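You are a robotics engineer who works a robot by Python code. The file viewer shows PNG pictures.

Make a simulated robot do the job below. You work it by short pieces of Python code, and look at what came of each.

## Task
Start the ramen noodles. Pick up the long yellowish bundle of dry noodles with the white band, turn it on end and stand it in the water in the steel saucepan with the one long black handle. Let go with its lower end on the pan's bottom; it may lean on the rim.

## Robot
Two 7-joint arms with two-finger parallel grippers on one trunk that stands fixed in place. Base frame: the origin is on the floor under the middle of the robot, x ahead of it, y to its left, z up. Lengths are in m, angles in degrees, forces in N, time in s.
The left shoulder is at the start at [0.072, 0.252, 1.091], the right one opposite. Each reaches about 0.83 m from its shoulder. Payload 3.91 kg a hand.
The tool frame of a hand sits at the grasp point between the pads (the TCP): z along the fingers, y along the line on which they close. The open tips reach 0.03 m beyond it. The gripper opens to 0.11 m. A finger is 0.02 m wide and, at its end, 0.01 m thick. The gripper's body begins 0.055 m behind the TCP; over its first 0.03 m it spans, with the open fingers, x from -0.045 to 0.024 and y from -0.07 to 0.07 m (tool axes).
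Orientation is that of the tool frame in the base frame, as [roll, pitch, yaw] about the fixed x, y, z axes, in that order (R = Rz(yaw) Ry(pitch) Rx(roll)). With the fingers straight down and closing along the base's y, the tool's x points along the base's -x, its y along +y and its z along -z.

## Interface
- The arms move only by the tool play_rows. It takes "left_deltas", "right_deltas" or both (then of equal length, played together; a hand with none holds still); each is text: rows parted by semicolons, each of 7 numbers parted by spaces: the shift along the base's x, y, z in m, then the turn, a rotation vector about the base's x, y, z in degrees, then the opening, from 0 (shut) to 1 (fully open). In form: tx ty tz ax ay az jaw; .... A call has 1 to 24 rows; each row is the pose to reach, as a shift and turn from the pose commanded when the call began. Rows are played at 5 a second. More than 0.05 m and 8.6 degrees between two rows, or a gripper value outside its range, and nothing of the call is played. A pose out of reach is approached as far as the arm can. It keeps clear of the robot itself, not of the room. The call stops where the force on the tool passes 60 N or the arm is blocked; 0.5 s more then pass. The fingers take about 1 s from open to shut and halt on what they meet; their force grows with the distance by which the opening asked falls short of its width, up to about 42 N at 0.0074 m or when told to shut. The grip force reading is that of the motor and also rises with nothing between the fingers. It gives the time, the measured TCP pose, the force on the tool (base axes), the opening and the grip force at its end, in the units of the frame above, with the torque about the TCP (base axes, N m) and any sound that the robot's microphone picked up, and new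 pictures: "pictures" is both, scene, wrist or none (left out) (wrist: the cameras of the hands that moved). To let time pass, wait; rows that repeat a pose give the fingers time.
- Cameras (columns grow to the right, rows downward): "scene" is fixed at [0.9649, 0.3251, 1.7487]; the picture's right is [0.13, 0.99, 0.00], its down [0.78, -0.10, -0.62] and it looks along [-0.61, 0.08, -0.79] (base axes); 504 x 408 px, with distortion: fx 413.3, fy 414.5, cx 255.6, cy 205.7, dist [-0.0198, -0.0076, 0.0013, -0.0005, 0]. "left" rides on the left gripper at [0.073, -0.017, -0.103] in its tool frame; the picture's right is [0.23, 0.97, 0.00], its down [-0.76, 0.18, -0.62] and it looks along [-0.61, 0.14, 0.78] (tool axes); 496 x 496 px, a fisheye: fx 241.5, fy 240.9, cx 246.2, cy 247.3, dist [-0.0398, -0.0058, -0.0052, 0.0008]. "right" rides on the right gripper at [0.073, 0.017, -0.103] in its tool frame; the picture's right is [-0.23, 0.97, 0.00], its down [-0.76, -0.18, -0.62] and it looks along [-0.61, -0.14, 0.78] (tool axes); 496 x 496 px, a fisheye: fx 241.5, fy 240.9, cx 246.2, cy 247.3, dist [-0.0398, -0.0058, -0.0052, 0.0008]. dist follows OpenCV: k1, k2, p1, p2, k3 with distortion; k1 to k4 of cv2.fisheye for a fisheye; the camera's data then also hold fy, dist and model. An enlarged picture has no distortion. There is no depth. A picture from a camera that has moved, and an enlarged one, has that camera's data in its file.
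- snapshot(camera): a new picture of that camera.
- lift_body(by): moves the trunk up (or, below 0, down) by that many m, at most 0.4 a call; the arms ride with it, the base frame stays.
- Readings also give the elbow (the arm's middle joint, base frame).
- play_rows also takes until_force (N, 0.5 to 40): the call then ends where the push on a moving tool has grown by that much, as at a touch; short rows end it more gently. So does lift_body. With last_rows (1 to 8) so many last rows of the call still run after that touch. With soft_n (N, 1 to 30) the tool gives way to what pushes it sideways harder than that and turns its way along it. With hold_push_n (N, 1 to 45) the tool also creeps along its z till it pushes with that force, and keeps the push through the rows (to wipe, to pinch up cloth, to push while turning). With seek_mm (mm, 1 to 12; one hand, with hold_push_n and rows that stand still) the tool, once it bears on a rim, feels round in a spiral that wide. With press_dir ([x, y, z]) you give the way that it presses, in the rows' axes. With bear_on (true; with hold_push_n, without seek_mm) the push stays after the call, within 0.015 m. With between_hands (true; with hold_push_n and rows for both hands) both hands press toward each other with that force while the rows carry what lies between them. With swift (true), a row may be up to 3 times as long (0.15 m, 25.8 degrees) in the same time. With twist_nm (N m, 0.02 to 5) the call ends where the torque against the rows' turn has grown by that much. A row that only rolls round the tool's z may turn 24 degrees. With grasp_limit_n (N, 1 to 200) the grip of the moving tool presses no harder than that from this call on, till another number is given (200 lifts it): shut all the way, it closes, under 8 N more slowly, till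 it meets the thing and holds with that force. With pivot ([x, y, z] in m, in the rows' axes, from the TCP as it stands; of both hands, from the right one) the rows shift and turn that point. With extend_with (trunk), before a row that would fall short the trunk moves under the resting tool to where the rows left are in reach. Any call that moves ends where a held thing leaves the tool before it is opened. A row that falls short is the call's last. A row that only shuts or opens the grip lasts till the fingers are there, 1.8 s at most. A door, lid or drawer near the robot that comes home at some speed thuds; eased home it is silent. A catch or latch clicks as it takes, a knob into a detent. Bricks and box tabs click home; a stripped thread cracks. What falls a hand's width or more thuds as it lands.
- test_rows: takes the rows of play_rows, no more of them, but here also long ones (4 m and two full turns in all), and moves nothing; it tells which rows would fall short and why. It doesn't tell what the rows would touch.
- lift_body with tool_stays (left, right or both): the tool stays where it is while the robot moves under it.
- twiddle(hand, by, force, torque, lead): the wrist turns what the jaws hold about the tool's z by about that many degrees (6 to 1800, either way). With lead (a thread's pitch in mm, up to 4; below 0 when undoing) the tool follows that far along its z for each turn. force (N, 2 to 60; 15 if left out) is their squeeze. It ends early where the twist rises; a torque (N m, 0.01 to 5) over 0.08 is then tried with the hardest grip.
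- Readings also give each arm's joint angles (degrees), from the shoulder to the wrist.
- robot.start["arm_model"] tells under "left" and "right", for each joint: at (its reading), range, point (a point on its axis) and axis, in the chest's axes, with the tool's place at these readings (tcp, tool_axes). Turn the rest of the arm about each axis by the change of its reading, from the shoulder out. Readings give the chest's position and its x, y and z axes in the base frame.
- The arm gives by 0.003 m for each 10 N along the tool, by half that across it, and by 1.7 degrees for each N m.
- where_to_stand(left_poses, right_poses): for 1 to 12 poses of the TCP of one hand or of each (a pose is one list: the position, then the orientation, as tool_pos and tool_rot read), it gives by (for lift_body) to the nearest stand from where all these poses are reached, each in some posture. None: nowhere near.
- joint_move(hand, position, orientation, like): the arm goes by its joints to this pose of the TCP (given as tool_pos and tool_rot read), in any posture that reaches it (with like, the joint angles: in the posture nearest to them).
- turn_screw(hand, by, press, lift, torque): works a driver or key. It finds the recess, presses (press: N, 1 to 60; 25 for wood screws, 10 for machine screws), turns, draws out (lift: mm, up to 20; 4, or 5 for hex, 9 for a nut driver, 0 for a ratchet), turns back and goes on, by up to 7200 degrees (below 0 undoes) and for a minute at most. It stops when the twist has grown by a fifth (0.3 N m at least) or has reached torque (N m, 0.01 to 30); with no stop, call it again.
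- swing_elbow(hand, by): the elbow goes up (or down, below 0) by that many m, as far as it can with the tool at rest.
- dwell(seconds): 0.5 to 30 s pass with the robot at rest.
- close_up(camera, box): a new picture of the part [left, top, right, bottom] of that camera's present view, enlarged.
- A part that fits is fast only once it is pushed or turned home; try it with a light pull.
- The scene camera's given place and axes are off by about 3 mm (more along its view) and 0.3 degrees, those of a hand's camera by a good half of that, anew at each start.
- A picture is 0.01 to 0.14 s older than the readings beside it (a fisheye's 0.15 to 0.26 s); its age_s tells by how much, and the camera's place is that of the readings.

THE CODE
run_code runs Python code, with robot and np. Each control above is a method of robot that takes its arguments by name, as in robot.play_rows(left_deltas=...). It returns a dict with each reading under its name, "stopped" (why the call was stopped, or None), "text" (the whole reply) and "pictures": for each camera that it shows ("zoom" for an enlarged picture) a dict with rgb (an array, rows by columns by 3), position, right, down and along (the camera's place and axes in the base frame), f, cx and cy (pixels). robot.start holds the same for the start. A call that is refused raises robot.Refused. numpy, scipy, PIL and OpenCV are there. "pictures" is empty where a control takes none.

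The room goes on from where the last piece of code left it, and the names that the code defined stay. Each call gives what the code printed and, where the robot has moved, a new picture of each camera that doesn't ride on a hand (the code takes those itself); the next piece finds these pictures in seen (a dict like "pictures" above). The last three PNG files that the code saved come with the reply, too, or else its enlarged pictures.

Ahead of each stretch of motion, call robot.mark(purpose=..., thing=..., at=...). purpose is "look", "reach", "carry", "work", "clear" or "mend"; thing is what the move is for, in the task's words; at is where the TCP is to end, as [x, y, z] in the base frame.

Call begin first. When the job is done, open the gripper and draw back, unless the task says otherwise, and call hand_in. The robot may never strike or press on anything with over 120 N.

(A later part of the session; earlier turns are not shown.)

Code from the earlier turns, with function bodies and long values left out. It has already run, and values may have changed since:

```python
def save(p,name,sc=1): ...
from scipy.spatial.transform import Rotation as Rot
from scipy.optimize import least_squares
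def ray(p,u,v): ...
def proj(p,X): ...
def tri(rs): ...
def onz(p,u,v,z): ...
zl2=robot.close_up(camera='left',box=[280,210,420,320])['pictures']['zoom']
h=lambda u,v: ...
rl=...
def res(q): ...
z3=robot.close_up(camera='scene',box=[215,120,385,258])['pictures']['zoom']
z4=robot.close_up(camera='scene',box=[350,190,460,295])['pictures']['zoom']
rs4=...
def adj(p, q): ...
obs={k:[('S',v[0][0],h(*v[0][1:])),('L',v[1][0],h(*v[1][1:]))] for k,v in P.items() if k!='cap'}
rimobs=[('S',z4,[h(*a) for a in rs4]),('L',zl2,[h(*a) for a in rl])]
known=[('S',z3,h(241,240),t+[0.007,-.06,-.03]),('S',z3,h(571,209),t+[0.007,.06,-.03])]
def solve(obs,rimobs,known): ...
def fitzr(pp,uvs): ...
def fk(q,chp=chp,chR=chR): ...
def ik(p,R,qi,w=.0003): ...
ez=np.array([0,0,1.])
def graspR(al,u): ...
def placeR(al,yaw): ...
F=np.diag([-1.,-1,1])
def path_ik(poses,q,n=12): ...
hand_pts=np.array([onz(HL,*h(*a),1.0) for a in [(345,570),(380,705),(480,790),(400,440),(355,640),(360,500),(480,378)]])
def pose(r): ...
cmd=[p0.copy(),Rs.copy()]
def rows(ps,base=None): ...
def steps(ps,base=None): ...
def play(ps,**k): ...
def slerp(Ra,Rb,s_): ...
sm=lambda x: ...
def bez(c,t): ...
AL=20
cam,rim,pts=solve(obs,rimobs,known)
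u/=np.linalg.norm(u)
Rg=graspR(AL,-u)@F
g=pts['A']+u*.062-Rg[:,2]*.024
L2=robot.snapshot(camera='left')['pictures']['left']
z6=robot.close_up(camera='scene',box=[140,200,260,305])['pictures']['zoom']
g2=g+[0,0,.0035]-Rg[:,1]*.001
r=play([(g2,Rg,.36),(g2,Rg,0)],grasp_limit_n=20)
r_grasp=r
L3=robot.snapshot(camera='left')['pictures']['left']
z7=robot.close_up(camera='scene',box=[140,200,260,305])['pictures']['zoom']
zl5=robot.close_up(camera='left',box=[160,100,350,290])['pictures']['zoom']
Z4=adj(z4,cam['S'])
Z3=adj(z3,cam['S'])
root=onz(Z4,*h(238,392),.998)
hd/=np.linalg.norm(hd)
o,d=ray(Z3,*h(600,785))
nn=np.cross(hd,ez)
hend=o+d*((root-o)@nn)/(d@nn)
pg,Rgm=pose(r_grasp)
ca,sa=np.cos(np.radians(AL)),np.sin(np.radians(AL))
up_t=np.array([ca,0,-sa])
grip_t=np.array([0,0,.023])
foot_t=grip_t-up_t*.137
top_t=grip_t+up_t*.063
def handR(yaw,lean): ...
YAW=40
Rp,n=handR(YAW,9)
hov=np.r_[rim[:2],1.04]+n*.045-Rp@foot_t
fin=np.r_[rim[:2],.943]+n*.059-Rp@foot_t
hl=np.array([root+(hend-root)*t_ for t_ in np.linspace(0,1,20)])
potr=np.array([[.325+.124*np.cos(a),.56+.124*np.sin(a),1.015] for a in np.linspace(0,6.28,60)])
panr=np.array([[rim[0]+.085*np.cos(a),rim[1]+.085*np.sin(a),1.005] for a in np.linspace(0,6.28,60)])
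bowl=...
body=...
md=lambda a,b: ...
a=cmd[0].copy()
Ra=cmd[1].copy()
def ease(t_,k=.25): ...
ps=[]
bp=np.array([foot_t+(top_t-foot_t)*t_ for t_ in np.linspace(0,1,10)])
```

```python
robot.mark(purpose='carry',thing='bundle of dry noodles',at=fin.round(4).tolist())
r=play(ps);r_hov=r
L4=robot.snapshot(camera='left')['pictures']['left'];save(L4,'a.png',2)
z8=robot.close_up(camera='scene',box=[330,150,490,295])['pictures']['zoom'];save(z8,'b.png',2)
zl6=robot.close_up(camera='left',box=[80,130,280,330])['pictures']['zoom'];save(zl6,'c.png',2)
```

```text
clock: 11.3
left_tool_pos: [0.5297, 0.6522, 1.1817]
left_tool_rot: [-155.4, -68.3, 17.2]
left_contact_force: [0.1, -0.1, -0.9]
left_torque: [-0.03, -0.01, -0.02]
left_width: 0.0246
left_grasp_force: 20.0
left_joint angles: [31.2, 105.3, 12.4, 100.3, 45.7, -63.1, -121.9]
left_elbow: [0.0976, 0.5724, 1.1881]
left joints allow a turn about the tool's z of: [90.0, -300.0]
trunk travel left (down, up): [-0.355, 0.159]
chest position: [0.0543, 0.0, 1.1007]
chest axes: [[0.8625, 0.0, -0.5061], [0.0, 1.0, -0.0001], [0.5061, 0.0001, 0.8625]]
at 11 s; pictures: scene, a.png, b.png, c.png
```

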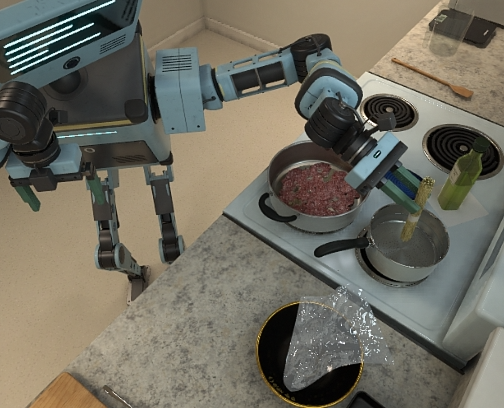

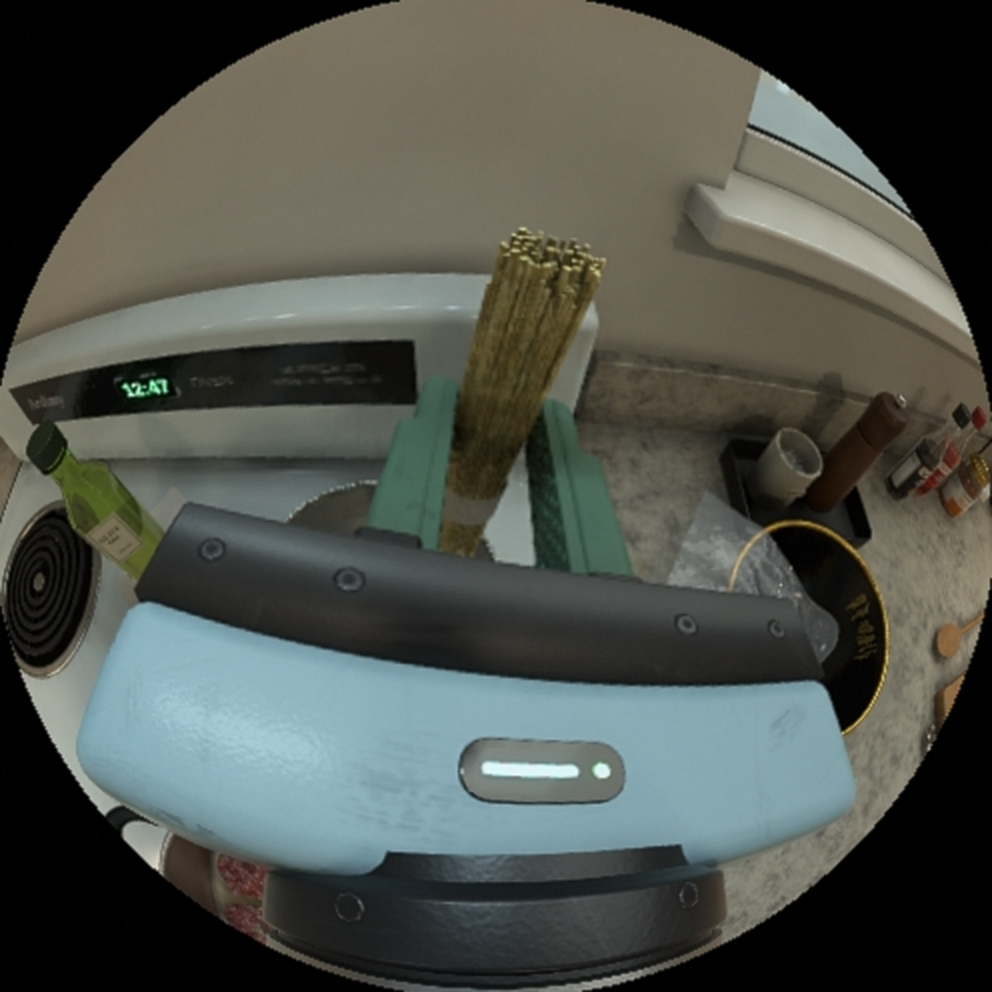

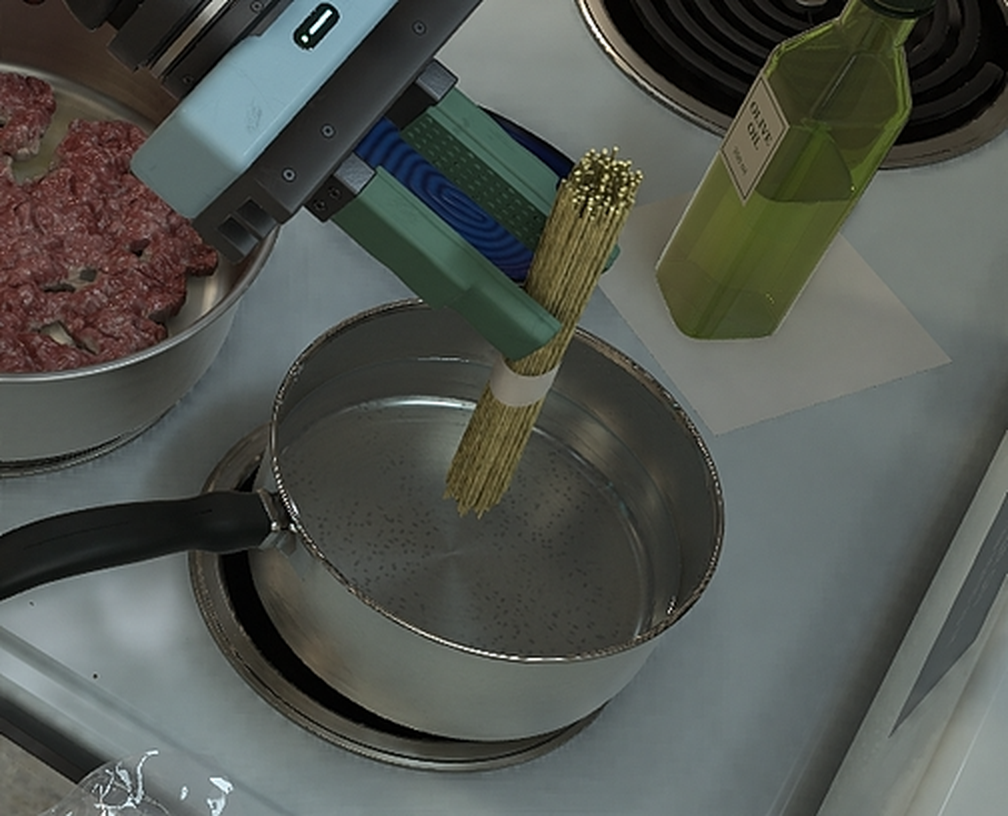

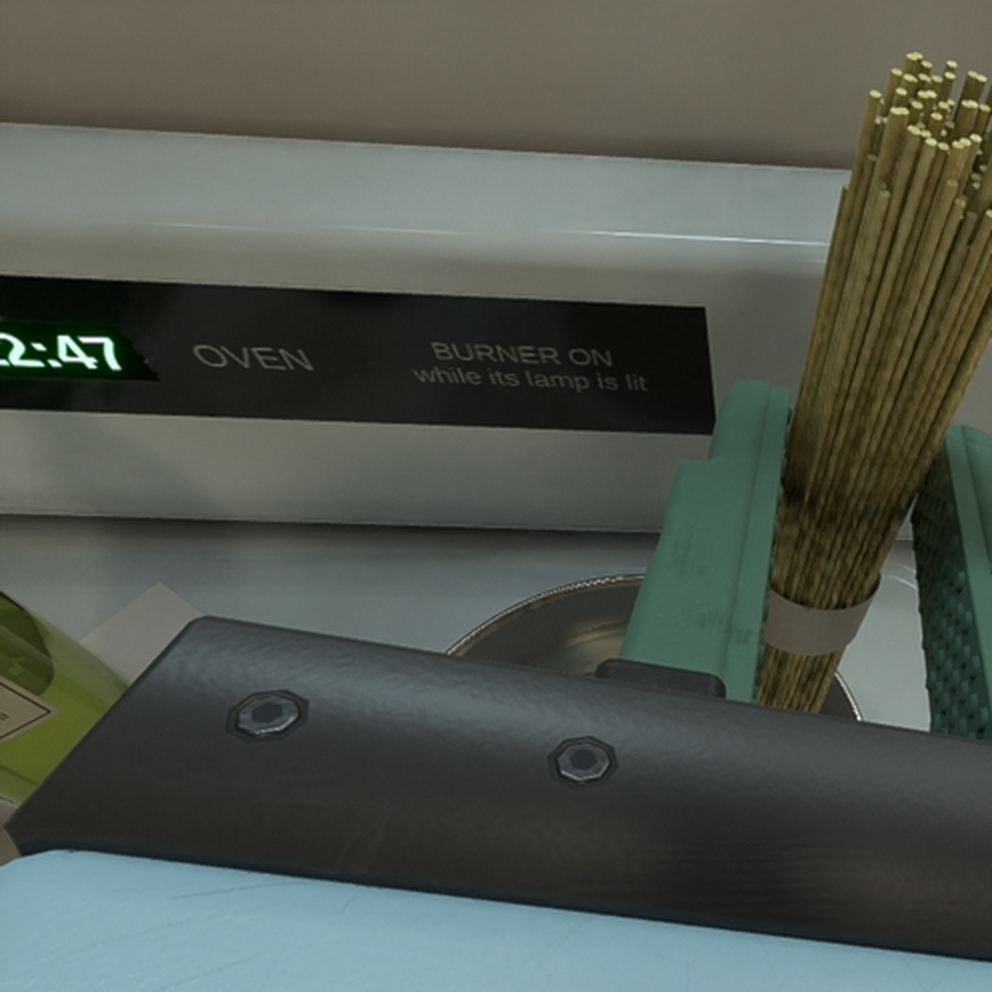

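```python
ph,Rh=pose(r_hov)
band_t=foot_t+up_t*.1
print('pred scene',proj(adj(z8,cam['S']),[ph+Rh@x for x in(top_t,band_t,foot_t)])*2+.5,' seen (606,180) (524,378) (474,495)')
rimobs2=rimobs+[('L',zl6,[h(*a) for a in [(448,651),(480,626),(520,604),(570,587),(610,579),(638,577),(838,680),(851,698),(860,718)]])]
obs['napkin']=[('S',z8,h(951,361)),('L',zl6,h(160,582))]
obs['napkin2']=[('S',z8,h(715,435)),('L',zl2,h(877,375))]
known2=known+[('S',z8,h(606,180),ph+Rh@top_t),('S',z8,h(524,378),ph+Rh@band_t),('S',z7,h(446,515),pg+Rgm@band_t)]
cam,rim,pts=solve(obs,rimobs2,known2);print(cam,rim);[print(k,v) for k,v in pts.items()]
print('pred scene',proj(adj(z8,cam['S']),[ph+Rh@x for x in(top_t,band_t,foot_t)])*2+.5)
print('pred hand',proj(adj(zl5,cam['L']),[pg+Rgm@x for x in(top_t,band_t)])*2+.5,'seen (580,232) (408,800)')
Z4=adj(z4,cam['S'])
print('bottom',tri([ray(Z4,*h(473,455)),(np.array([*rim[:2],0]),np.array([0,0,1.]))]))
print('fillet',fitzr(Z4,[(262,292),(330,255),(420,242),(520,255),(600,290),(660,335),(715,405),(742,480),(733,555)]))
print('outer bottom',fitzr(Z4,[(192,470),(215,540),(280,620),(380,683),(480,710),(560,712),(640,692)]))
print('up',Rh@up_t, Rp@up_t)
```

```text
pred scene [[589.8655 179.164 ]
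 [516.785  350.4496]
 [458.1855 487.7951]]  seen (606,180) (524,378) (474,495)
cost 36.40711389662945 3.4458691017385337
{'S': array([ 0.0434, -0.1275, -0.0121, -0.0023, -0.0027,  0.0039]), 'L': array([ 0.0108,  0.2772,  0.1564, -0.0006,  0.0019, -0.0021]), 'R': array([ 0.0228,  0.1167,  0.0779,  0.0017,  0.0002, -0.0026])} [0.501  0.7151 1.0065 0.0842]
h1 [0.3492 0.4282 1.0009]
h2 [0.4217 0.4817 1.0005]
speck [0.4166 0.4495 0.9168]
corner [0.3302 0.3165 0.916 ]
rivet1 [0.2009 0.6074 0.9855]
rivet2 [0.2951 0.6781 0.9882]
hole [0.3372 0.5272 0.9391]
C [0.4753 0.2377 0.9247]
A [0.4153 0.3237 0.9256]
B [0.5278 0.1617 0.9249]
napkin [0.4186 0.9818 0.9216]
napkin2 [0.4402 0.8649 0.9167]
pred scene [[600.3674 187.9391]
 [525.4948 360.2596]
 [465.5878 498.1365]]
pred hand [[567.9111 234.3461]
 [389.1359 776.0681]] seen (580,232) (408,800)
bottom (array([0.5012, 0.7153, 0.9456]), [0.0003, 0.0003])
fillet (array([0.9483, 0.0761]), np.float64(0.00109221696274088))
outer bottom (array([0.9373, 0.0807]), np.float64(0.0004829319265072518))
up [ 0.098  -0.1187  0.9881] [ 0.1006 -0.1198  0.9877]
at 11 s; pictures: none, as the robot has not moved
```

```python
pc=np.array([.5015,.716])
fin=np.r_[pc,.945]+n*.059-Rp@foot_t
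low=np.r_[pc,.960]+n*.055-Rp@foot_t
robot.mark(purpose='carry',thing='bundle of dry noodles',at=fin.round(4).tolist())
a=cmd[0].copy()
ps=[(a+(low-a)*sm(t_),Rp,0) for t_ in np.linspace(0,1,9)[1:]]
r=play(ps);r_low=r
L5=robot.snapshot(camera='left')['pictures']['left'];save(L5,'a.png',2)
z9=robot.close_up(camera='scene',box=[340,185,465,295])['pictures']['zoom'];save(z9,'b.png',2)
zl7=robot.close_up(camera='left',box=[95,150,285,320])['pictures']['zoom'];save(zl7,'c.png',2)
```

```text
clock: 13.3
left_tool_pos: [0.5361, 0.6421, 1.1044]
left_tool_rot: [-155.5, -68.3, 17.2]
left_contact_force: [-0.3, 1.0, -0.9]
left_torque: [-0.01, 0.03, -0.02]
left_width: 0.0246
left_grasp_force: 19.7
left_joint angles: [28.6, 98.9, 7.8, 105.8, 34.1, -63.3, -113.6]
left_elbow: [0.1014, 0.5805, 1.1469]
left joints allow a turn about the tool's z of: [120.0, -290.0]
trunk travel left (down, up): [-0.355, 0.159]
chest position: [0.0543, 0.0001, 1.1008]
chest axes: [[0.8625, -0.0001, -0.506], [0.0, 1.0, -0.0002], [0.506, 0.0001, 0.8625]]
at 13 s; pictures: scene, a.png, b.png, c.png
```

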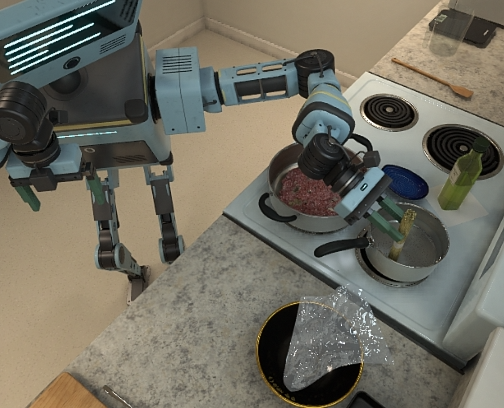

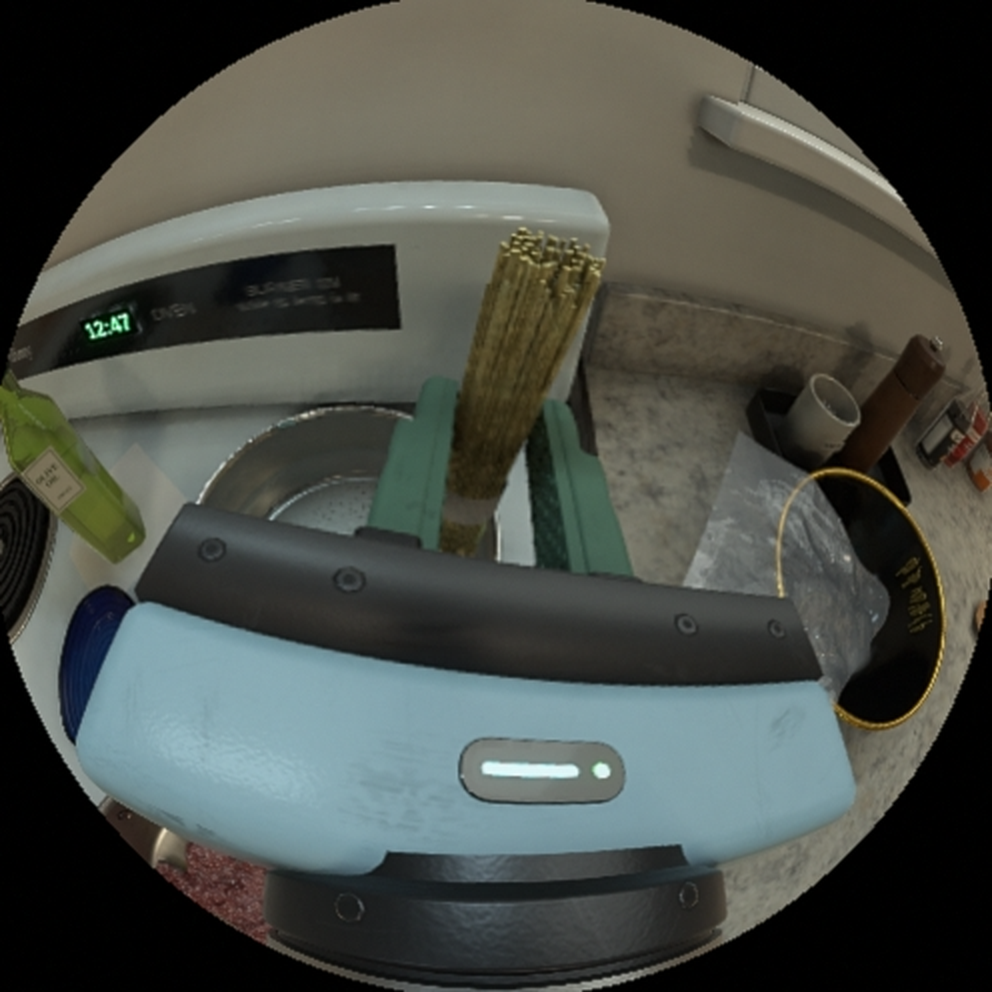

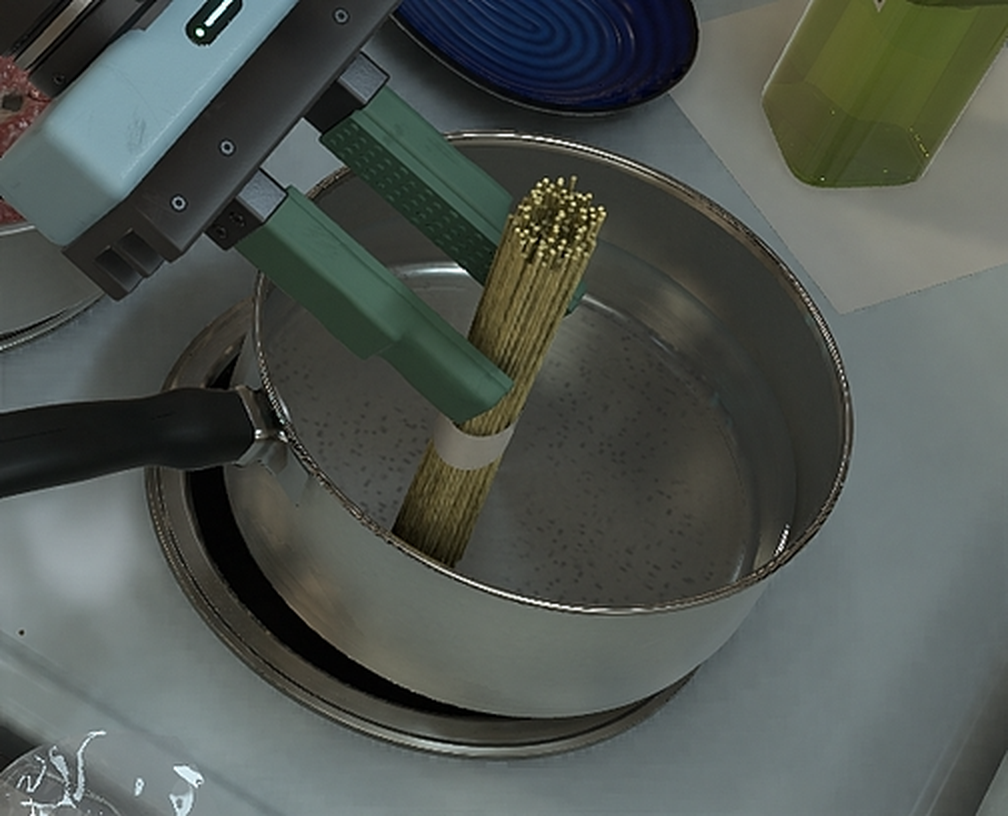

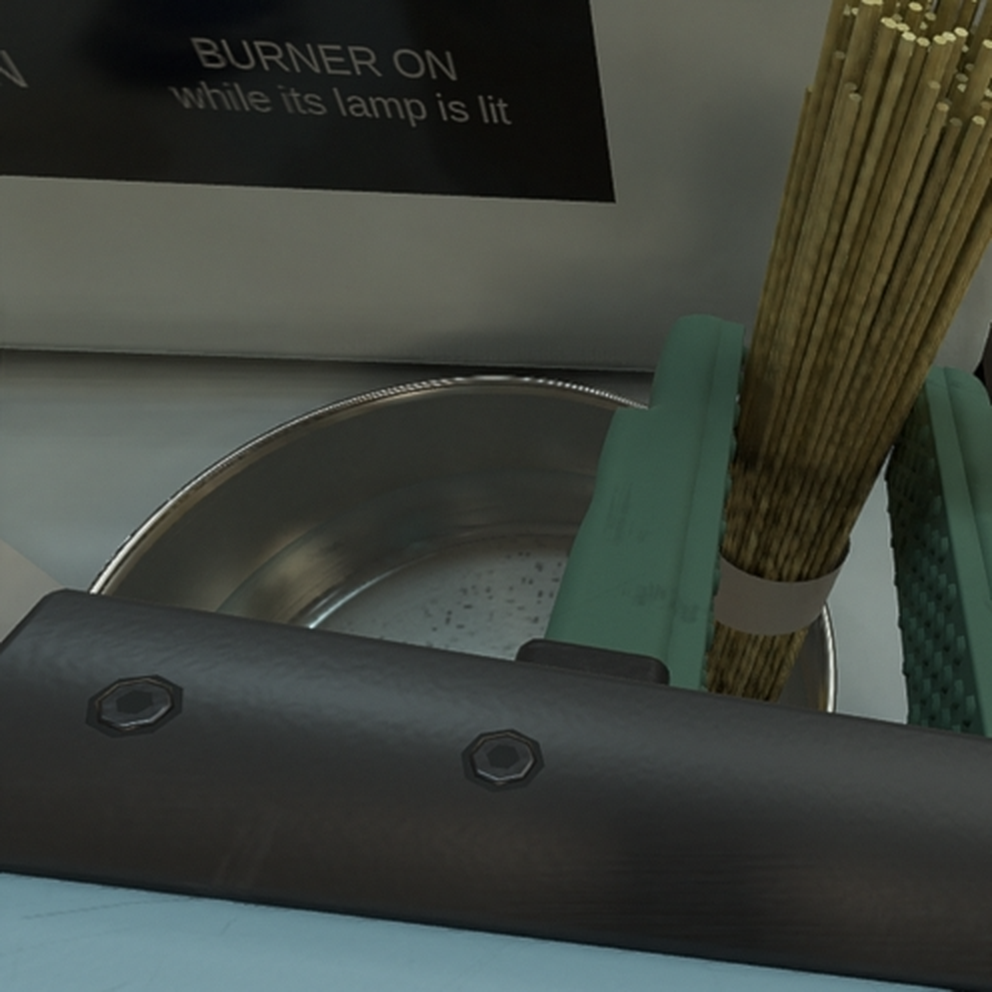

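```python
zl8=robot.close_up(camera='left',box=[200,210,284,294])['pictures']['zoom'];save(zl8,'a.png',2)
rim7=[h(*a) for a in [(97,589),(125,548),(165,506),(220,465),(290,424),(370,394),(450,381),(520,380),(590,392),(630,404),(824,620),(831,660),(832,705)]]
known2=known+[('S',z8,h(606,180),ph+Rh@top_t),('S',z8,h(528,367),ph+Rh@band_t),('S',z7,h(446,515),pg+Rgm@band_t),('L',zl5,h(580,232),pg+Rgm@top_t)]
rimobs3=rimobs2+[('L',zl7,rim7)]
cam,rim,pts=solve(obs,rimobs3,known2);print(cam,rim,pts['corner'],pts['A'])
pl,Rl=pose(r_low)
def fit_axis(sil,x0):
    def res(x):
        P0=np.array([x[0],x[1],1.0]);D=np.array([x[2],x[3],1.]);D/=np.linalg.norm(D);o=[]
        for p,uvs in sil:
            for uv in uvs:
                a,d=ray(p,*h(*uv));m=np.cross(d,D);o.append(abs((P0-a)@m)/np.linalg.norm(m)-x[4])
        return o
    f=least_squares(res,x0,x_scale=[1,1,10,10,1]);return f.x,f.fun
sil=[(adj(zl7,cam['L']),[(806,92),(760,300),(722,545),(985,245),(930,366),(850,535),(806,635),(779,698)]),(adj(z9,cam['S']),[(510,218),(470,332),(430,442),(393,528),(604,228),(565,315),(520,415),(457,565)])]
U=Rl@up_t;Pm=pl+Rl@foot_t;Pm=Pm+U*(1-Pm[2])/U[2];x0=np.r_[Pm[:2],U[:2]/U[2],.012]
x,fun=fit_axis(sil,x0);print('model',x0,'\nfit',x,fun)
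tn=np.cross(ez,n)
for xx in (x0,x):
    c=np.r_[xx[:2]+xx[2:4]*(rim[2]-1)-rim[:2],0];print('axis at rim: radial',c@n,'tang',c@tn,'lean',np.degrees(np.arctan(xx[2:4]@n[:2])),np.degrees(np.arctan(xx[2:4]@tn[:2])))
Z=adj(zl7,cam['L']);print([round(float(np.linalg.norm(onz(Z,*uv,rim[2])[:2]-rim[:2])),4) for uv in rim7])
Z4=adj(z4,cam['S']);print('bottom',tri([ray(Z4,*h(473,455)),(np.array([*rim[:2],0]),np.array([0,0,1.]))]))
print('foot',pl+Rl@foot_t,'cmd',cmd[0],'meas',pl)
```

```text
cost 83.72075392275853 3.539844457332094
{'S': array([-0.0496,  0.0728,  0.1865, -0.0064, -0.0022, -0.0009]), 'L': array([-0.1272,  0.256 ,  0.1702, -0.0014, -0.0005, -0.0016]), 'R': array([ 0.0401,  0.0193,  0.0008,  0.0002, -0.0005, -0.0009])} [0.5029 0.717  1.0023 0.085 ] [0.3295 0.3155 0.9128] [0.4152 0.3224 0.922 ]
model [ 0.5423  0.6685  0.0988 -0.1197  0.012 ] 
fit [ 0.5469  0.6694  0.0713 -0.1112  0.0105] [ 0.0011  0.0015 -0.0005  0.0014  0.0012  0.0002 -0.0002 -0.0003 -0.0002 -0.0009 -0.0013 -0.0001  0.0001 -0.0003 -0.0009 -0.0007]
axis at rim: radial 0.06281049320761553 tang -0.0010201995560249818 lean 8.82025245253671 -0.0717500671521151
axis at rim: radial 0.06501361523778487 tang 0.0030177881327232334 lean 7.465036506418074 -0.9630755102405174
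[0.0825, 0.0833, 0.0836, 0.0832, 0.0838, 0.0844, 0.0841, 0.0843, 0.0842, 0.0844, 0.0858, 0.0863, 0.0867]
bottom (array([0.5031, 0.7172, 0.9409]), [0.0002, 0.0002])
foot [0.5385 0.6732 0.9613] cmd [0.5349 0.6426 1.1031] meas [0.5361 0.6421 1.1044]
at 13 s; pictures: a.png
```

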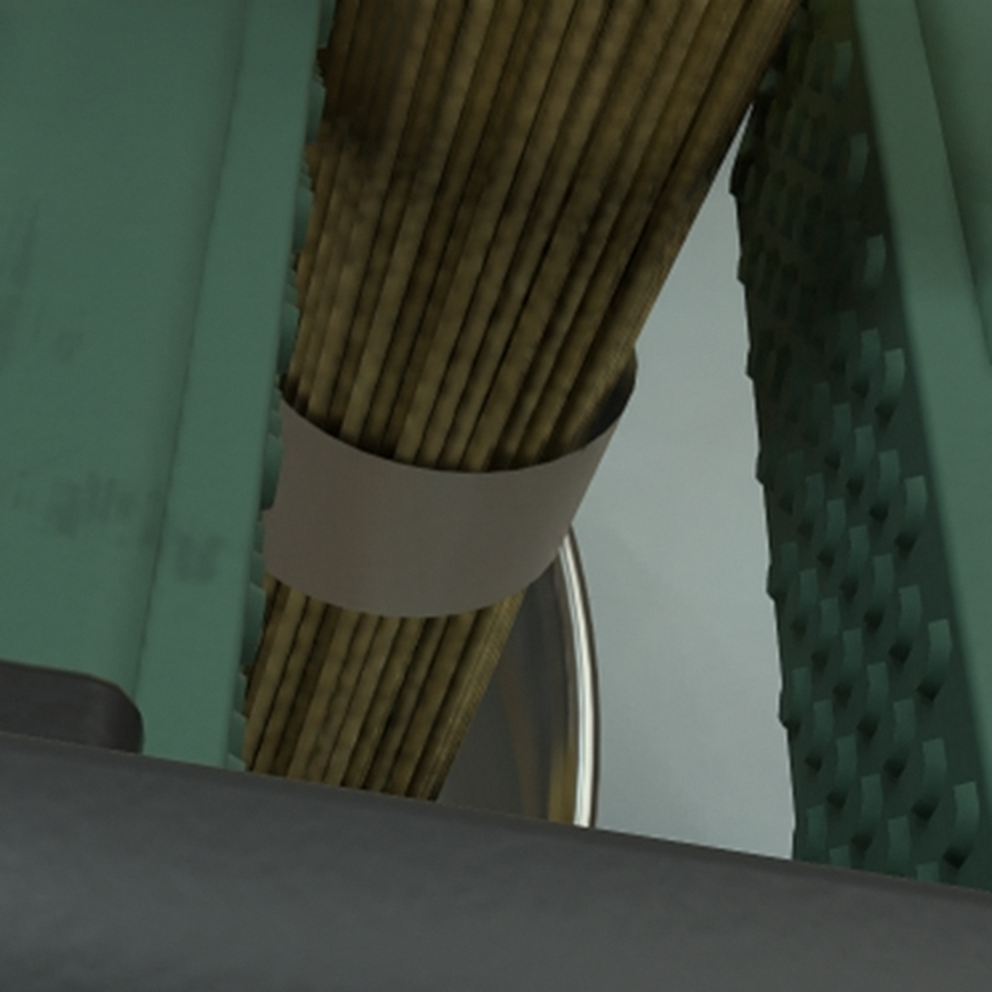

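```python
def gap(Z,inner,edge,zr):
    I=np.array([onz(Z,*h(*a),zr) for a in inner]);E=np.array([onz(Z,*h(*a),zr) for a in edge])
    o=np.r_[pc,zr]
    return np.c_[(I-o)@n,(I-o)@tn],np.c_[(E-o)@n,(E-o)@tn]
for Z in (zl8,adj(zl8,cam['L'])):
  for zr in (1.002,1.007):
    I,E=gap(Z,[(556,565),(568,630),(574,700),(575,770),(573,820)],[(520,602),(490,680),(462,742),(437,800)],zr)
    O,_=gap(Z,[(598,700),(599,770)],[(520,602)],zr)
    print(zr,'inner',I.T.round(4).tolist(),'\n   edge',E.T.round(4).tolist(),'outer',O[:,0])
for zr in (1.0,1.003,1.006,1.009):
    out=[]
    for Z,uvs in ((zl7,rim7),(z4,[h(*a) for a in rs4]),(zl2,[h(*a) for a in rl])):
        f=least_squares(lambda q:[np.linalg.norm(onz(Z,*uv,zr)[:2]-q[:2])-q[2] for uv in uvs],[.5,.7,.08]);out.append(f.x)
    print(zr,*out)
```

```text
1.002 inner [[0.083, 0.0845, 0.0855, 0.086, 0.0862], [0.0234, 0.0172, 0.0107, 0.0044, -0.0001]] 
   edge [[0.0802, 0.0783, 0.0766, 0.075], [0.0194, 0.0118, 0.0059, 0.0005]] outer [0.0875 0.088 ]
1.007 inner [[0.0829, 0.0843, 0.0853, 0.0858, 0.086], [0.0205, 0.0145, 0.0082, 0.002, -0.0023]] 
   edge [[0.0802, 0.0783, 0.0766, 0.0751], [0.0167, 0.0093, 0.0035, -0.0018]] outer [0.0872 0.0877]
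1.002 inner [[0.0826, 0.0841, 0.0851, 0.0856, 0.0857], [0.0232, 0.0171, 0.0105, 0.0041, -0.0003]] 
   edge [[0.0798, 0.0779, 0.0761, 0.0745], [0.0193, 0.0116, 0.0057, 0.0003]] outer [0.0871 0.0876]
1.007 inner [[0.0825, 0.0839, 0.0849, 0.0854, 0.0855], [0.0204, 0.0144, 0.008, 0.0018, -0.0026]] 
   edge [[0.0797, 0.0779, 0.0761, 0.0746], [0.0166, 0.0091, 0.0033, -0.002]] outer [0.0868 0.0873]
1.0 [0.5043 0.7163 0.0853] [0.5021 0.7229 0.085 ] [0.5033 0.7169 0.0845]
1.003 [0.504  0.7146 0.0841] [0.504  0.7213 0.0847] [0.5004 0.7136 0.0835]
1.006 [0.5036 0.7128 0.0828] [0.5058 0.7197 0.0844] [0.4975 0.7103 0.0825]
1.009 [0.5033 0.7111 0.0816] [0.5077 0.7181 0.084 ] [0.4946 0.7069 0.0814]
at 13 s; pictures: none, as the robot has not moved
```

```python
a=cmd[0].copy()
robot.mark(purpose='carry',thing='bundle of dry noodles',at=(a+n*.006-ez*.018).round(4).tolist())
ps=[(a+n*.002*k-ez*.0034*k,Rp,0) for k in(1,2,3)]+[(a+n*.006-ez*(.0102+.001*k),Rp,0) for k in range(1,19)]
r=play(ps,until_force=2.5);r_set=r
print('moved',(pose(r)[0]-pl),(pose(r)[0]-pl)@n,'foot',pose(r)[0]+pose(r)[1]@foot_t)
z10=robot.close_up(camera='scene',box=[340,185,465,295])['pictures']['zoom'];save(z10,'b.png',2)
zl9=robot.close_up(camera='left',box=[200,210,284,294])['pictures']['zoom'];save(zl9,'a.png',2)
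```

```text
clock: 14.7
left_tool_pos: [0.5394, 0.6398, 1.0951]
left_tool_rot: [-154.4, -68.2, 16.3]
left_contact_force: [-0.9, 3.0, 0.2]
left_torque: [0.2, 0.16, 0.06]
left_width: 0.0246
left_grasp_force: 20.3
left_joint angles: [24.9, 100.5, 8.6, 105.9, 33.0, -62.7, -110.4]
left_elbow: [0.1077, 0.5777, 1.1527]
left joints allow a turn about the tool's z of: [120.0, -290.0]
trunk travel left (down, up): [-0.355, 0.159]
chest position: [0.054, 0.0001, 1.1008]
chest axes: [[0.8627, 0.0, -0.5058], [0.0, 1.0, -0.0002], [0.5058, 0.0002, 0.8627]]
stopped in row 5 (left hand): the force on the tool changed by as much as was asked; the commanded pose now lies on the row's line, as far along as the tool got
moved [ 0.0033 -0.0023 -0.0093] 0.0038831013311391854 foot [0.5412 0.6718 0.9522]
at 15 s; pictures: scene, b.png, a.png
```

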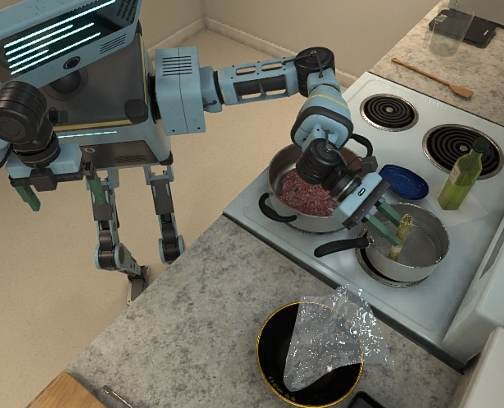

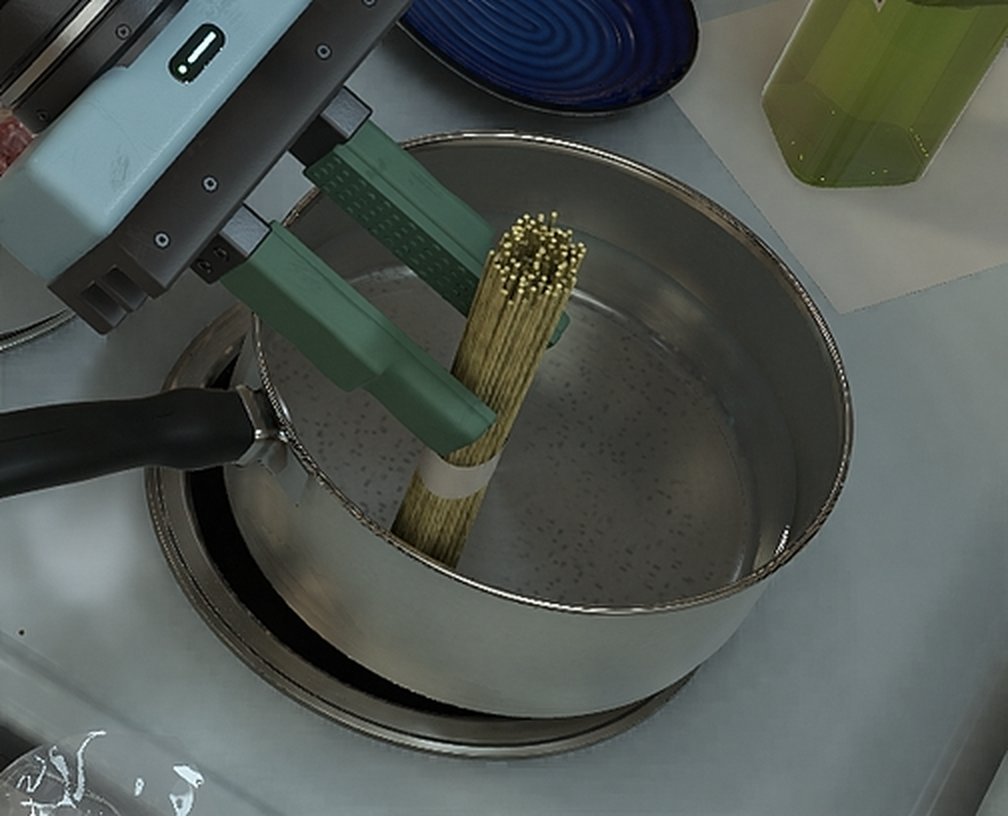

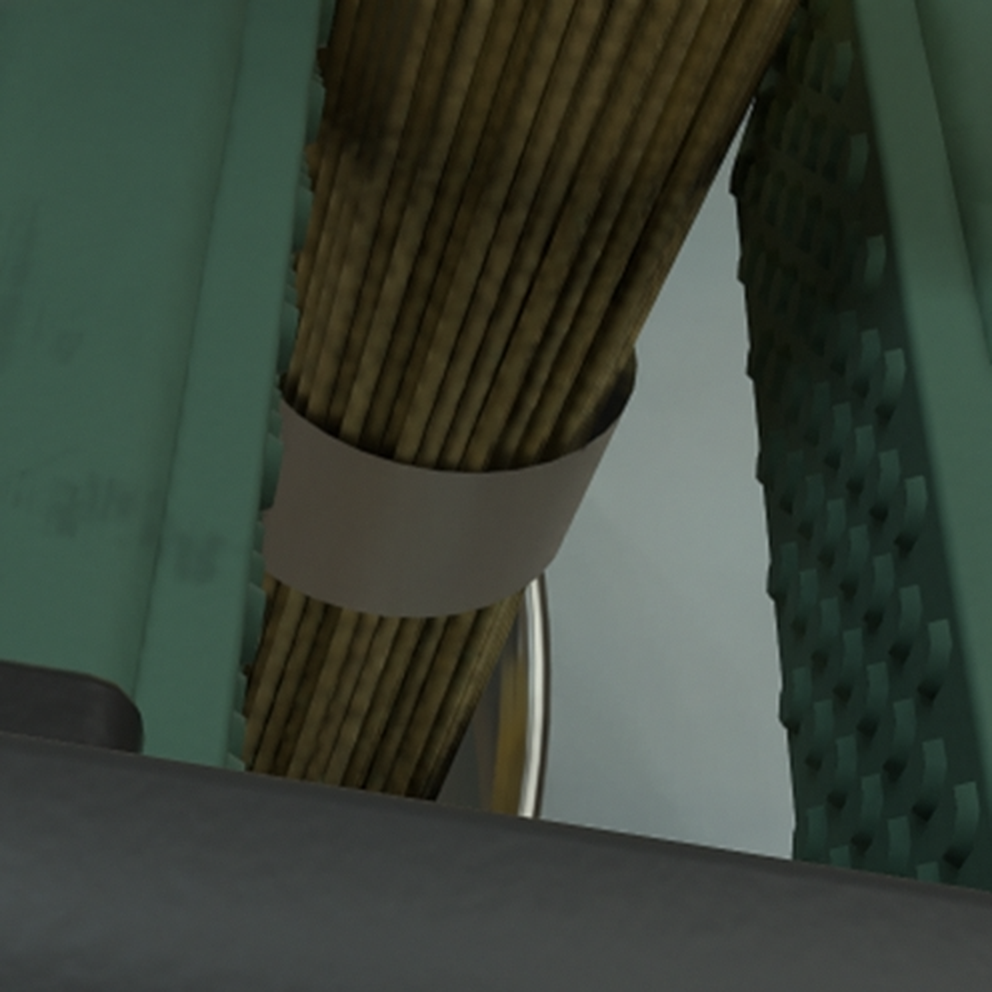

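```python
a=cmd[0].copy();Ra=cmd[1].copy()
rimc_t=foot_t+up_t*.057
dR=Rot.from_rotvec(tn*np.radians(1.0)).as_matrix();Rb=dR@Ra
b=a+Ra@rimc_t-Rb@rimc_t-n*.0018
U=np.cos(np.radians(10))*ez+np.sin(np.radians(10))*n
robot.mark(purpose='carry',thing='bundle of dry noodles',at=(b-U*.01).round(4).tolist())
ps=[((a+b)/2-U*.001,slerp(Ra,Rb,.5),0)]+[(b-U*.001*k,Rb,0) for k in range(2,21)]
r=play(ps,until_force=3.5);r_set=r
print('moved',(pose(r)[0]-a),'foot',pose(r)[0]+pose(r)[1]@foot_t,'up',pose(r)[1]@up_t)
z11=robot.close_up(camera='scene',box=[340,185,465,295])['pictures']['zoom'];save(z11,'b.png',2)
zl10=robot.close_up(camera='left',box=[200,210,284,294])['pictures']['zoom'];save(zl10,'a.png',2)
```

```text
clock: 19.1
left_tool_pos: [0.5375, 0.6404, 1.0729]
left_tool_rot: [-153.0, -67.7, 14.8]
left_contact_force: [0.2, 0.4, 0.1]
left_torque: [0.04, 0.01, 0.01]
left_width: 0.0248
left_grasp_force: 20.8
left_joint angles: [25.9, 97.8, 6.3, 106.8, 30.0, -62.8, -110.6]
left_elbow: [0.1032, 0.5807, 1.1363]
left joints allow a turn about the tool's z of: [120.0, -290.0]
trunk travel left (down, up): [-0.355, 0.159]
chest position: [0.0542, 0.0, 1.1007]
chest axes: [[0.8625, 0.0, -0.506], [0.0, 1.0, -0.0001], [0.506, 0.0, 0.8625]]
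moved [-0.0019  0.0006 -0.0222] foot [0.5378 0.6733 0.9302] up [ 0.1118 -0.1311  0.985 ]
at 19 s; pictures: scene, b.png, a.png
```

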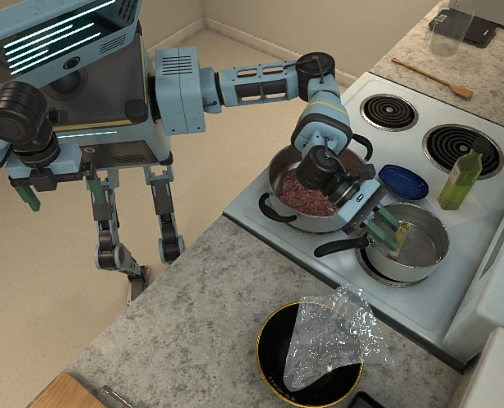

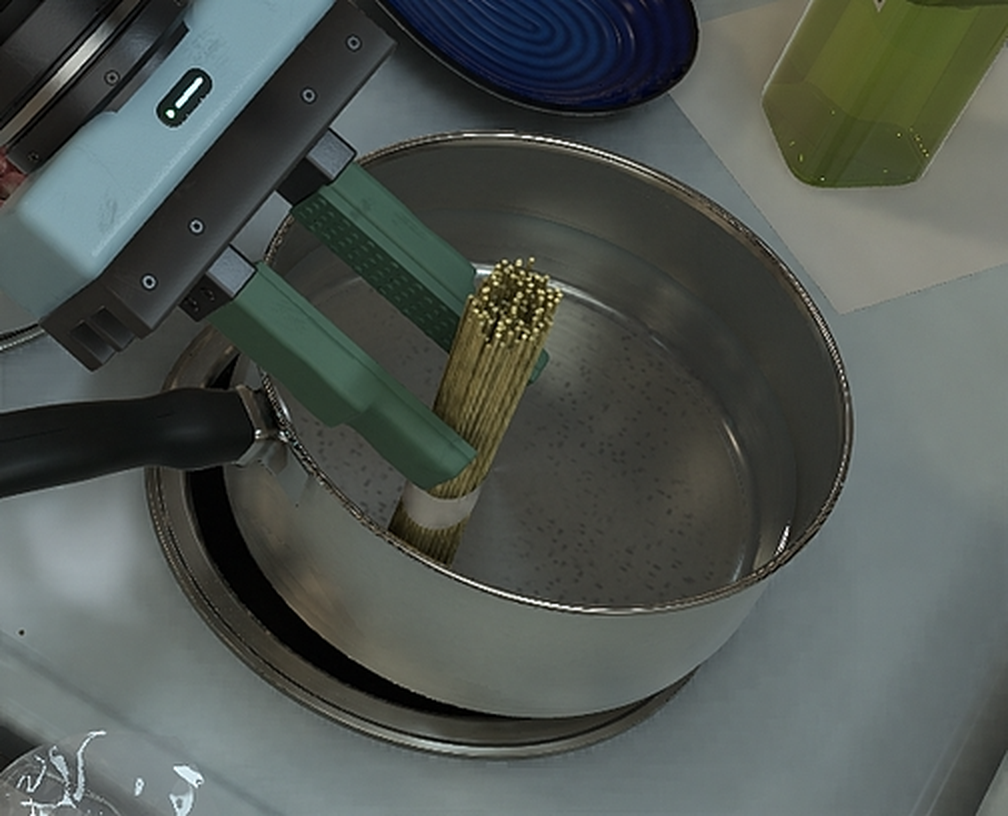

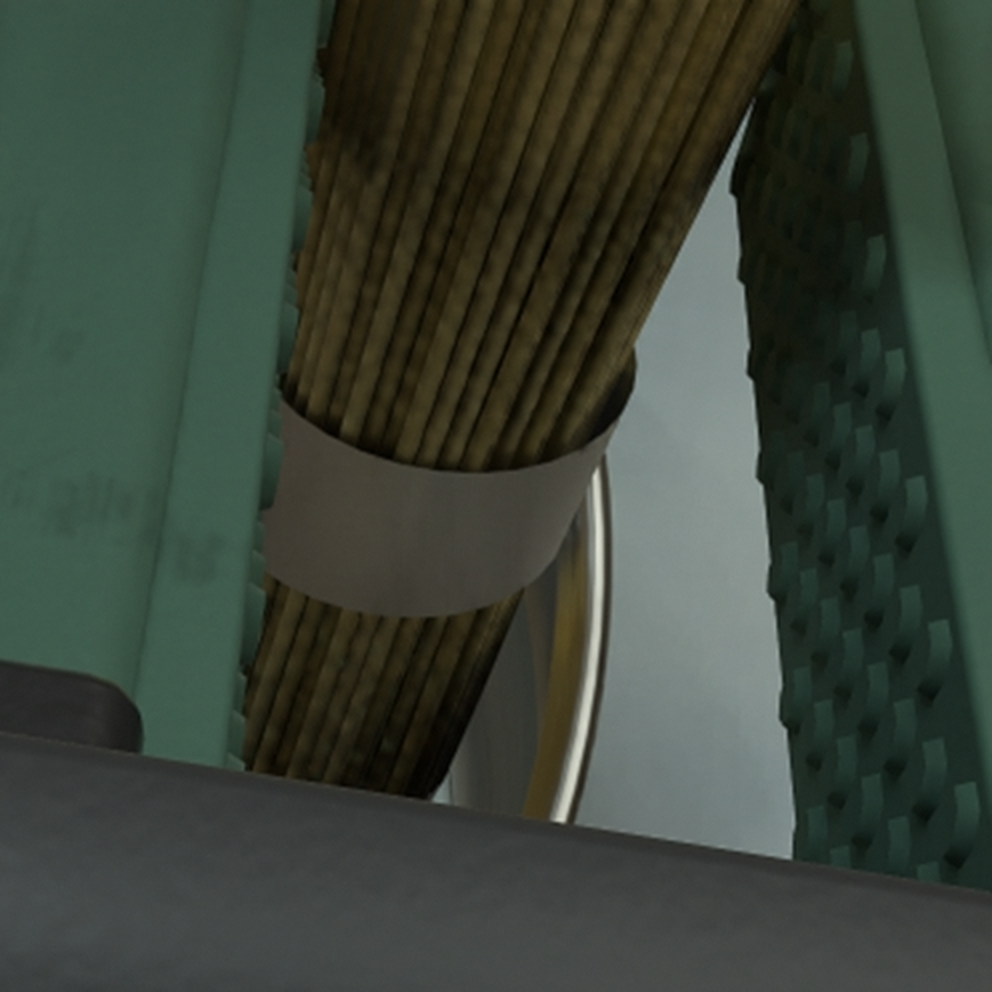

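```python
a=cmd[0].copy();Rb=cmd[1].copy();am=pose(r)[0]
robot.mark(purpose='carry',thing='bundle of dry noodles',at=(a-U*.002).round(4).tolist())
ps=[(a-U*.0007*k,Rb,0) for k in range(1,15)]
r=play(ps,until_force=2.0);r_set=r
print('moved',(pose(r)[0]-am),'foot',pose(r)[0]+pose(r)[1]@foot_t,'up',pose(r)[1]@up_t)
z12=robot.close_up(camera='scene',box=[340,185,465,295])['pictures']['zoom'];save(z12,'b.png',2)
zl11=robot.close_up(camera='left',box=[200,210,284,294])['pictures']['zoom'];save(zl11,'a.png',2)
```

```text
clock: 20.1
left_tool_pos: [0.538, 0.6407, 1.0725]
left_tool_rot: [-152.7, -67.6, 14.6]
left_contact_force: [-0.3, 0.5, 0.2]
left_torque: [0.03, 0.03, 0.0]
left_width: 0.0248
left_grasp_force: 20.3
left_joint angles: [25.6, 98.0, 6.4, 106.7, 29.9, -62.6, -110.4]
left_elbow: [0.106, 0.5807, 1.1375]
left joints allow a turn about the tool's z of: [120.0, -290.0]
trunk travel left (down, up): [-0.355, 0.159]
chest position: [0.0542, -0.0001, 1.1007]
chest axes: [[0.8626, 0.0, -0.506], [0.0, 1.0, 0.0], [0.506, 0.0, 0.8626]]
stopped in row 3 (left hand): the force on the tool changed by as much as was asked; the commanded pose now lies on the row's line, as far along as the tool got
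moved [ 0.0005  0.0003 -0.0004] foot [0.538  0.6738 0.9298] up [ 0.1141 -0.1324  0.9846]
at 20 s; pictures: scene, b.png, a.png
```

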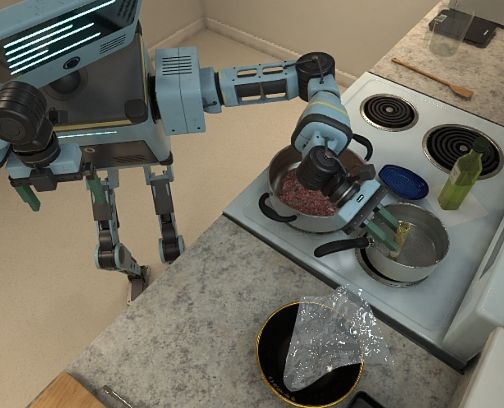

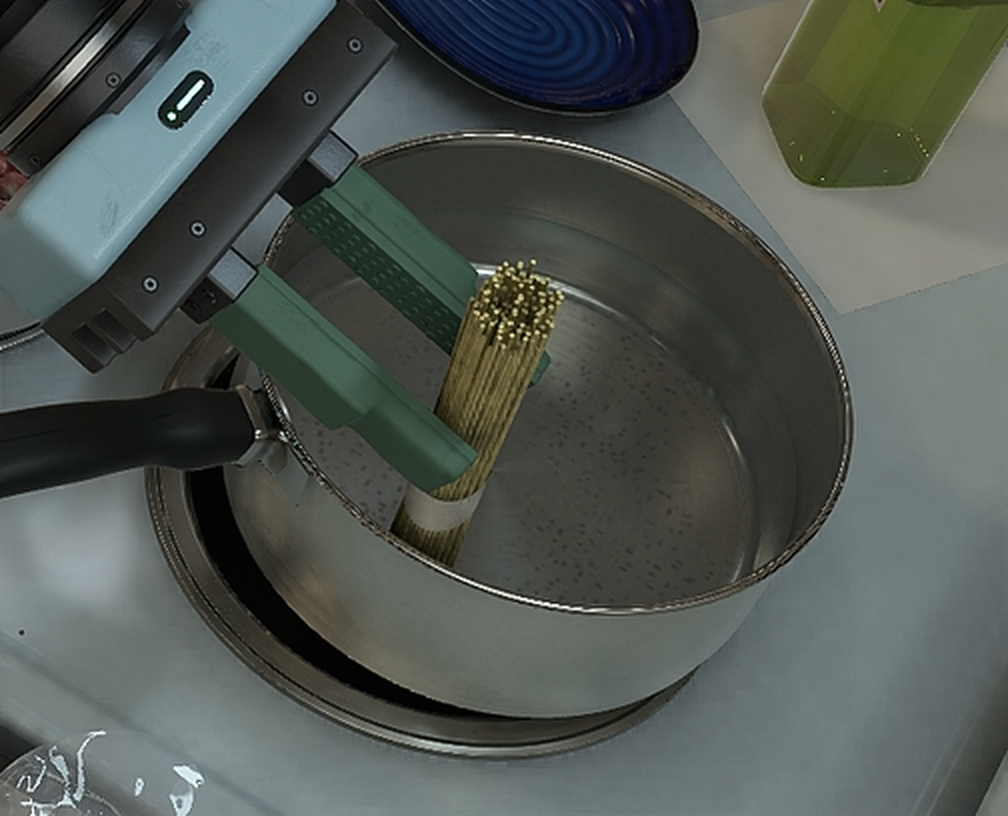

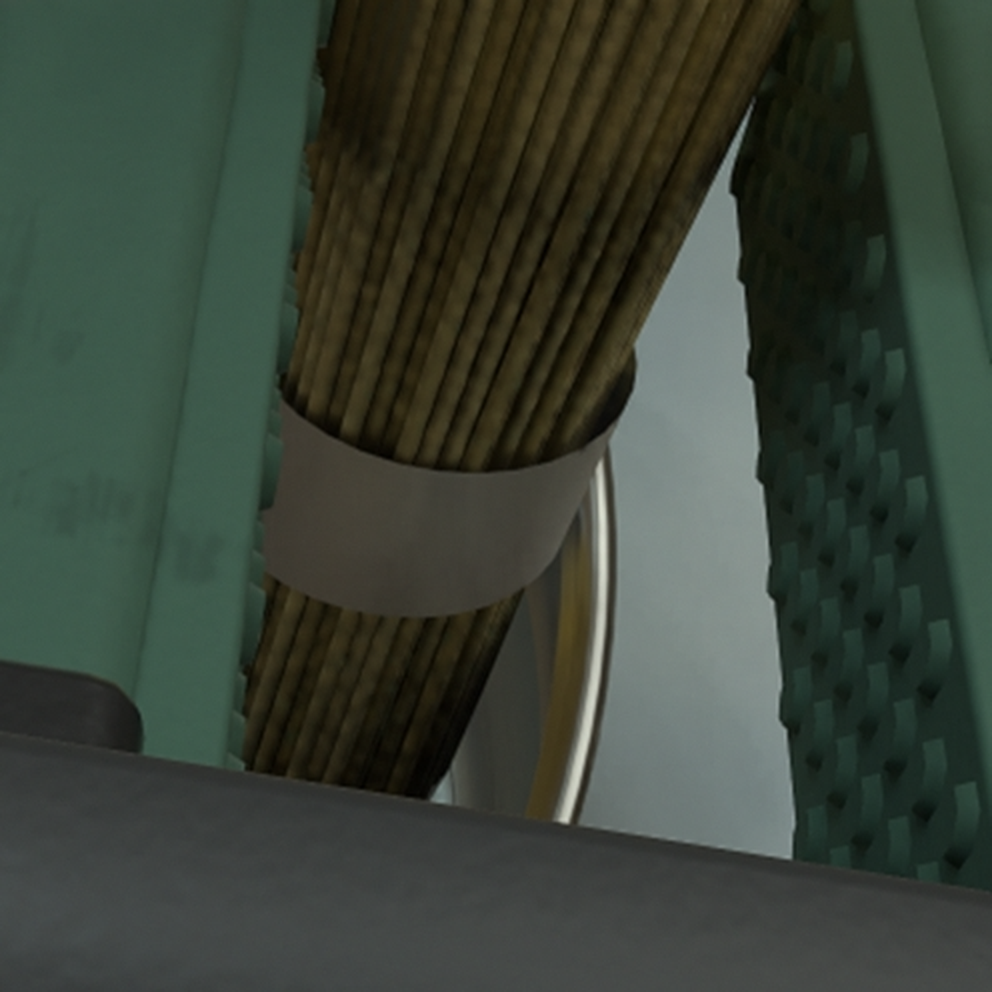

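```python
edge=[(520,602),(490,680),(462,742)]
for Z,inner in ((zl9,[(523,620),(527,680),(525,750),(517,812)]),(zl11,[(586,510),(592,570),(592,630),(584,700),(570,770),(555,820)])):
    I,E=gap(Z,inner,edge,1.003);k=np.polyfit(E[:,1],E[:,0],1)
    print(I.T.round(4).tolist(),'gap',I[:,0].max()-np.polyval(k,0.001))
```

```text
[[0.0838, 0.0846, 0.085, 0.0848], [0.0131, 0.0078, 0.0017, -0.0037]] gap 0.005124450240960754
[[0.0847, 0.0855, 0.0859, 0.0857, 0.0851, 0.0844], [0.0092, 0.0042, -0.0007, -0.0063, -0.0118, -0.0157]] gap 0.005296614196373214
at 20 s; pictures: none, as the robot has not moved
```

```python
a=cmd[0].copy();Rb=cmd[1].copy()
robot.mark(purpose='clear',thing='bundle of dry noodles',at=a.round(4).tolist())
r=play([(a,Rb,j) for j in(.22,.26,.30,.34,.38)])
z13=robot.close_up(camera='scene',box=[340,185,465,295])['pictures']['zoom'];save(z13,'b.png',2)
zl12=robot.close_up(camera='left',box=[160,100,350,290])['pictures']['zoom'];save(zl12,'a.png',2)
```

```text
clock: 21.7
left_tool_pos: [0.538, 0.6407, 1.0725]
left_tool_rot: [-152.8, -67.6, 14.7]
left_contact_force: [-0.1, -0.3, -0.5]
left_mean force: [-0.03, -0.09, 0.2]
left_torque: [0.01, 0.04, 0.0]
left_width: 0.0424
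left_grasp_force: 0.0
left_joint angles: [25.6, 97.9, 6.4, 106.7, 29.9, -62.6, -110.4]
left_elbow: [0.106, 0.5807, 1.1375]
left joints allow a turn about the tool's z of: [120.0, -290.0]
trunk travel left (down, up): [-0.355, 0.159]
chest position: [0.0542, -0.0001, 1.1007]
chest axes: [[0.8625, 0.0, -0.506], [0.0, 1.0, 0.0], [0.506, 0.0, 0.8625]]
at 22 s; pictures: scene, b.png, a.png
```

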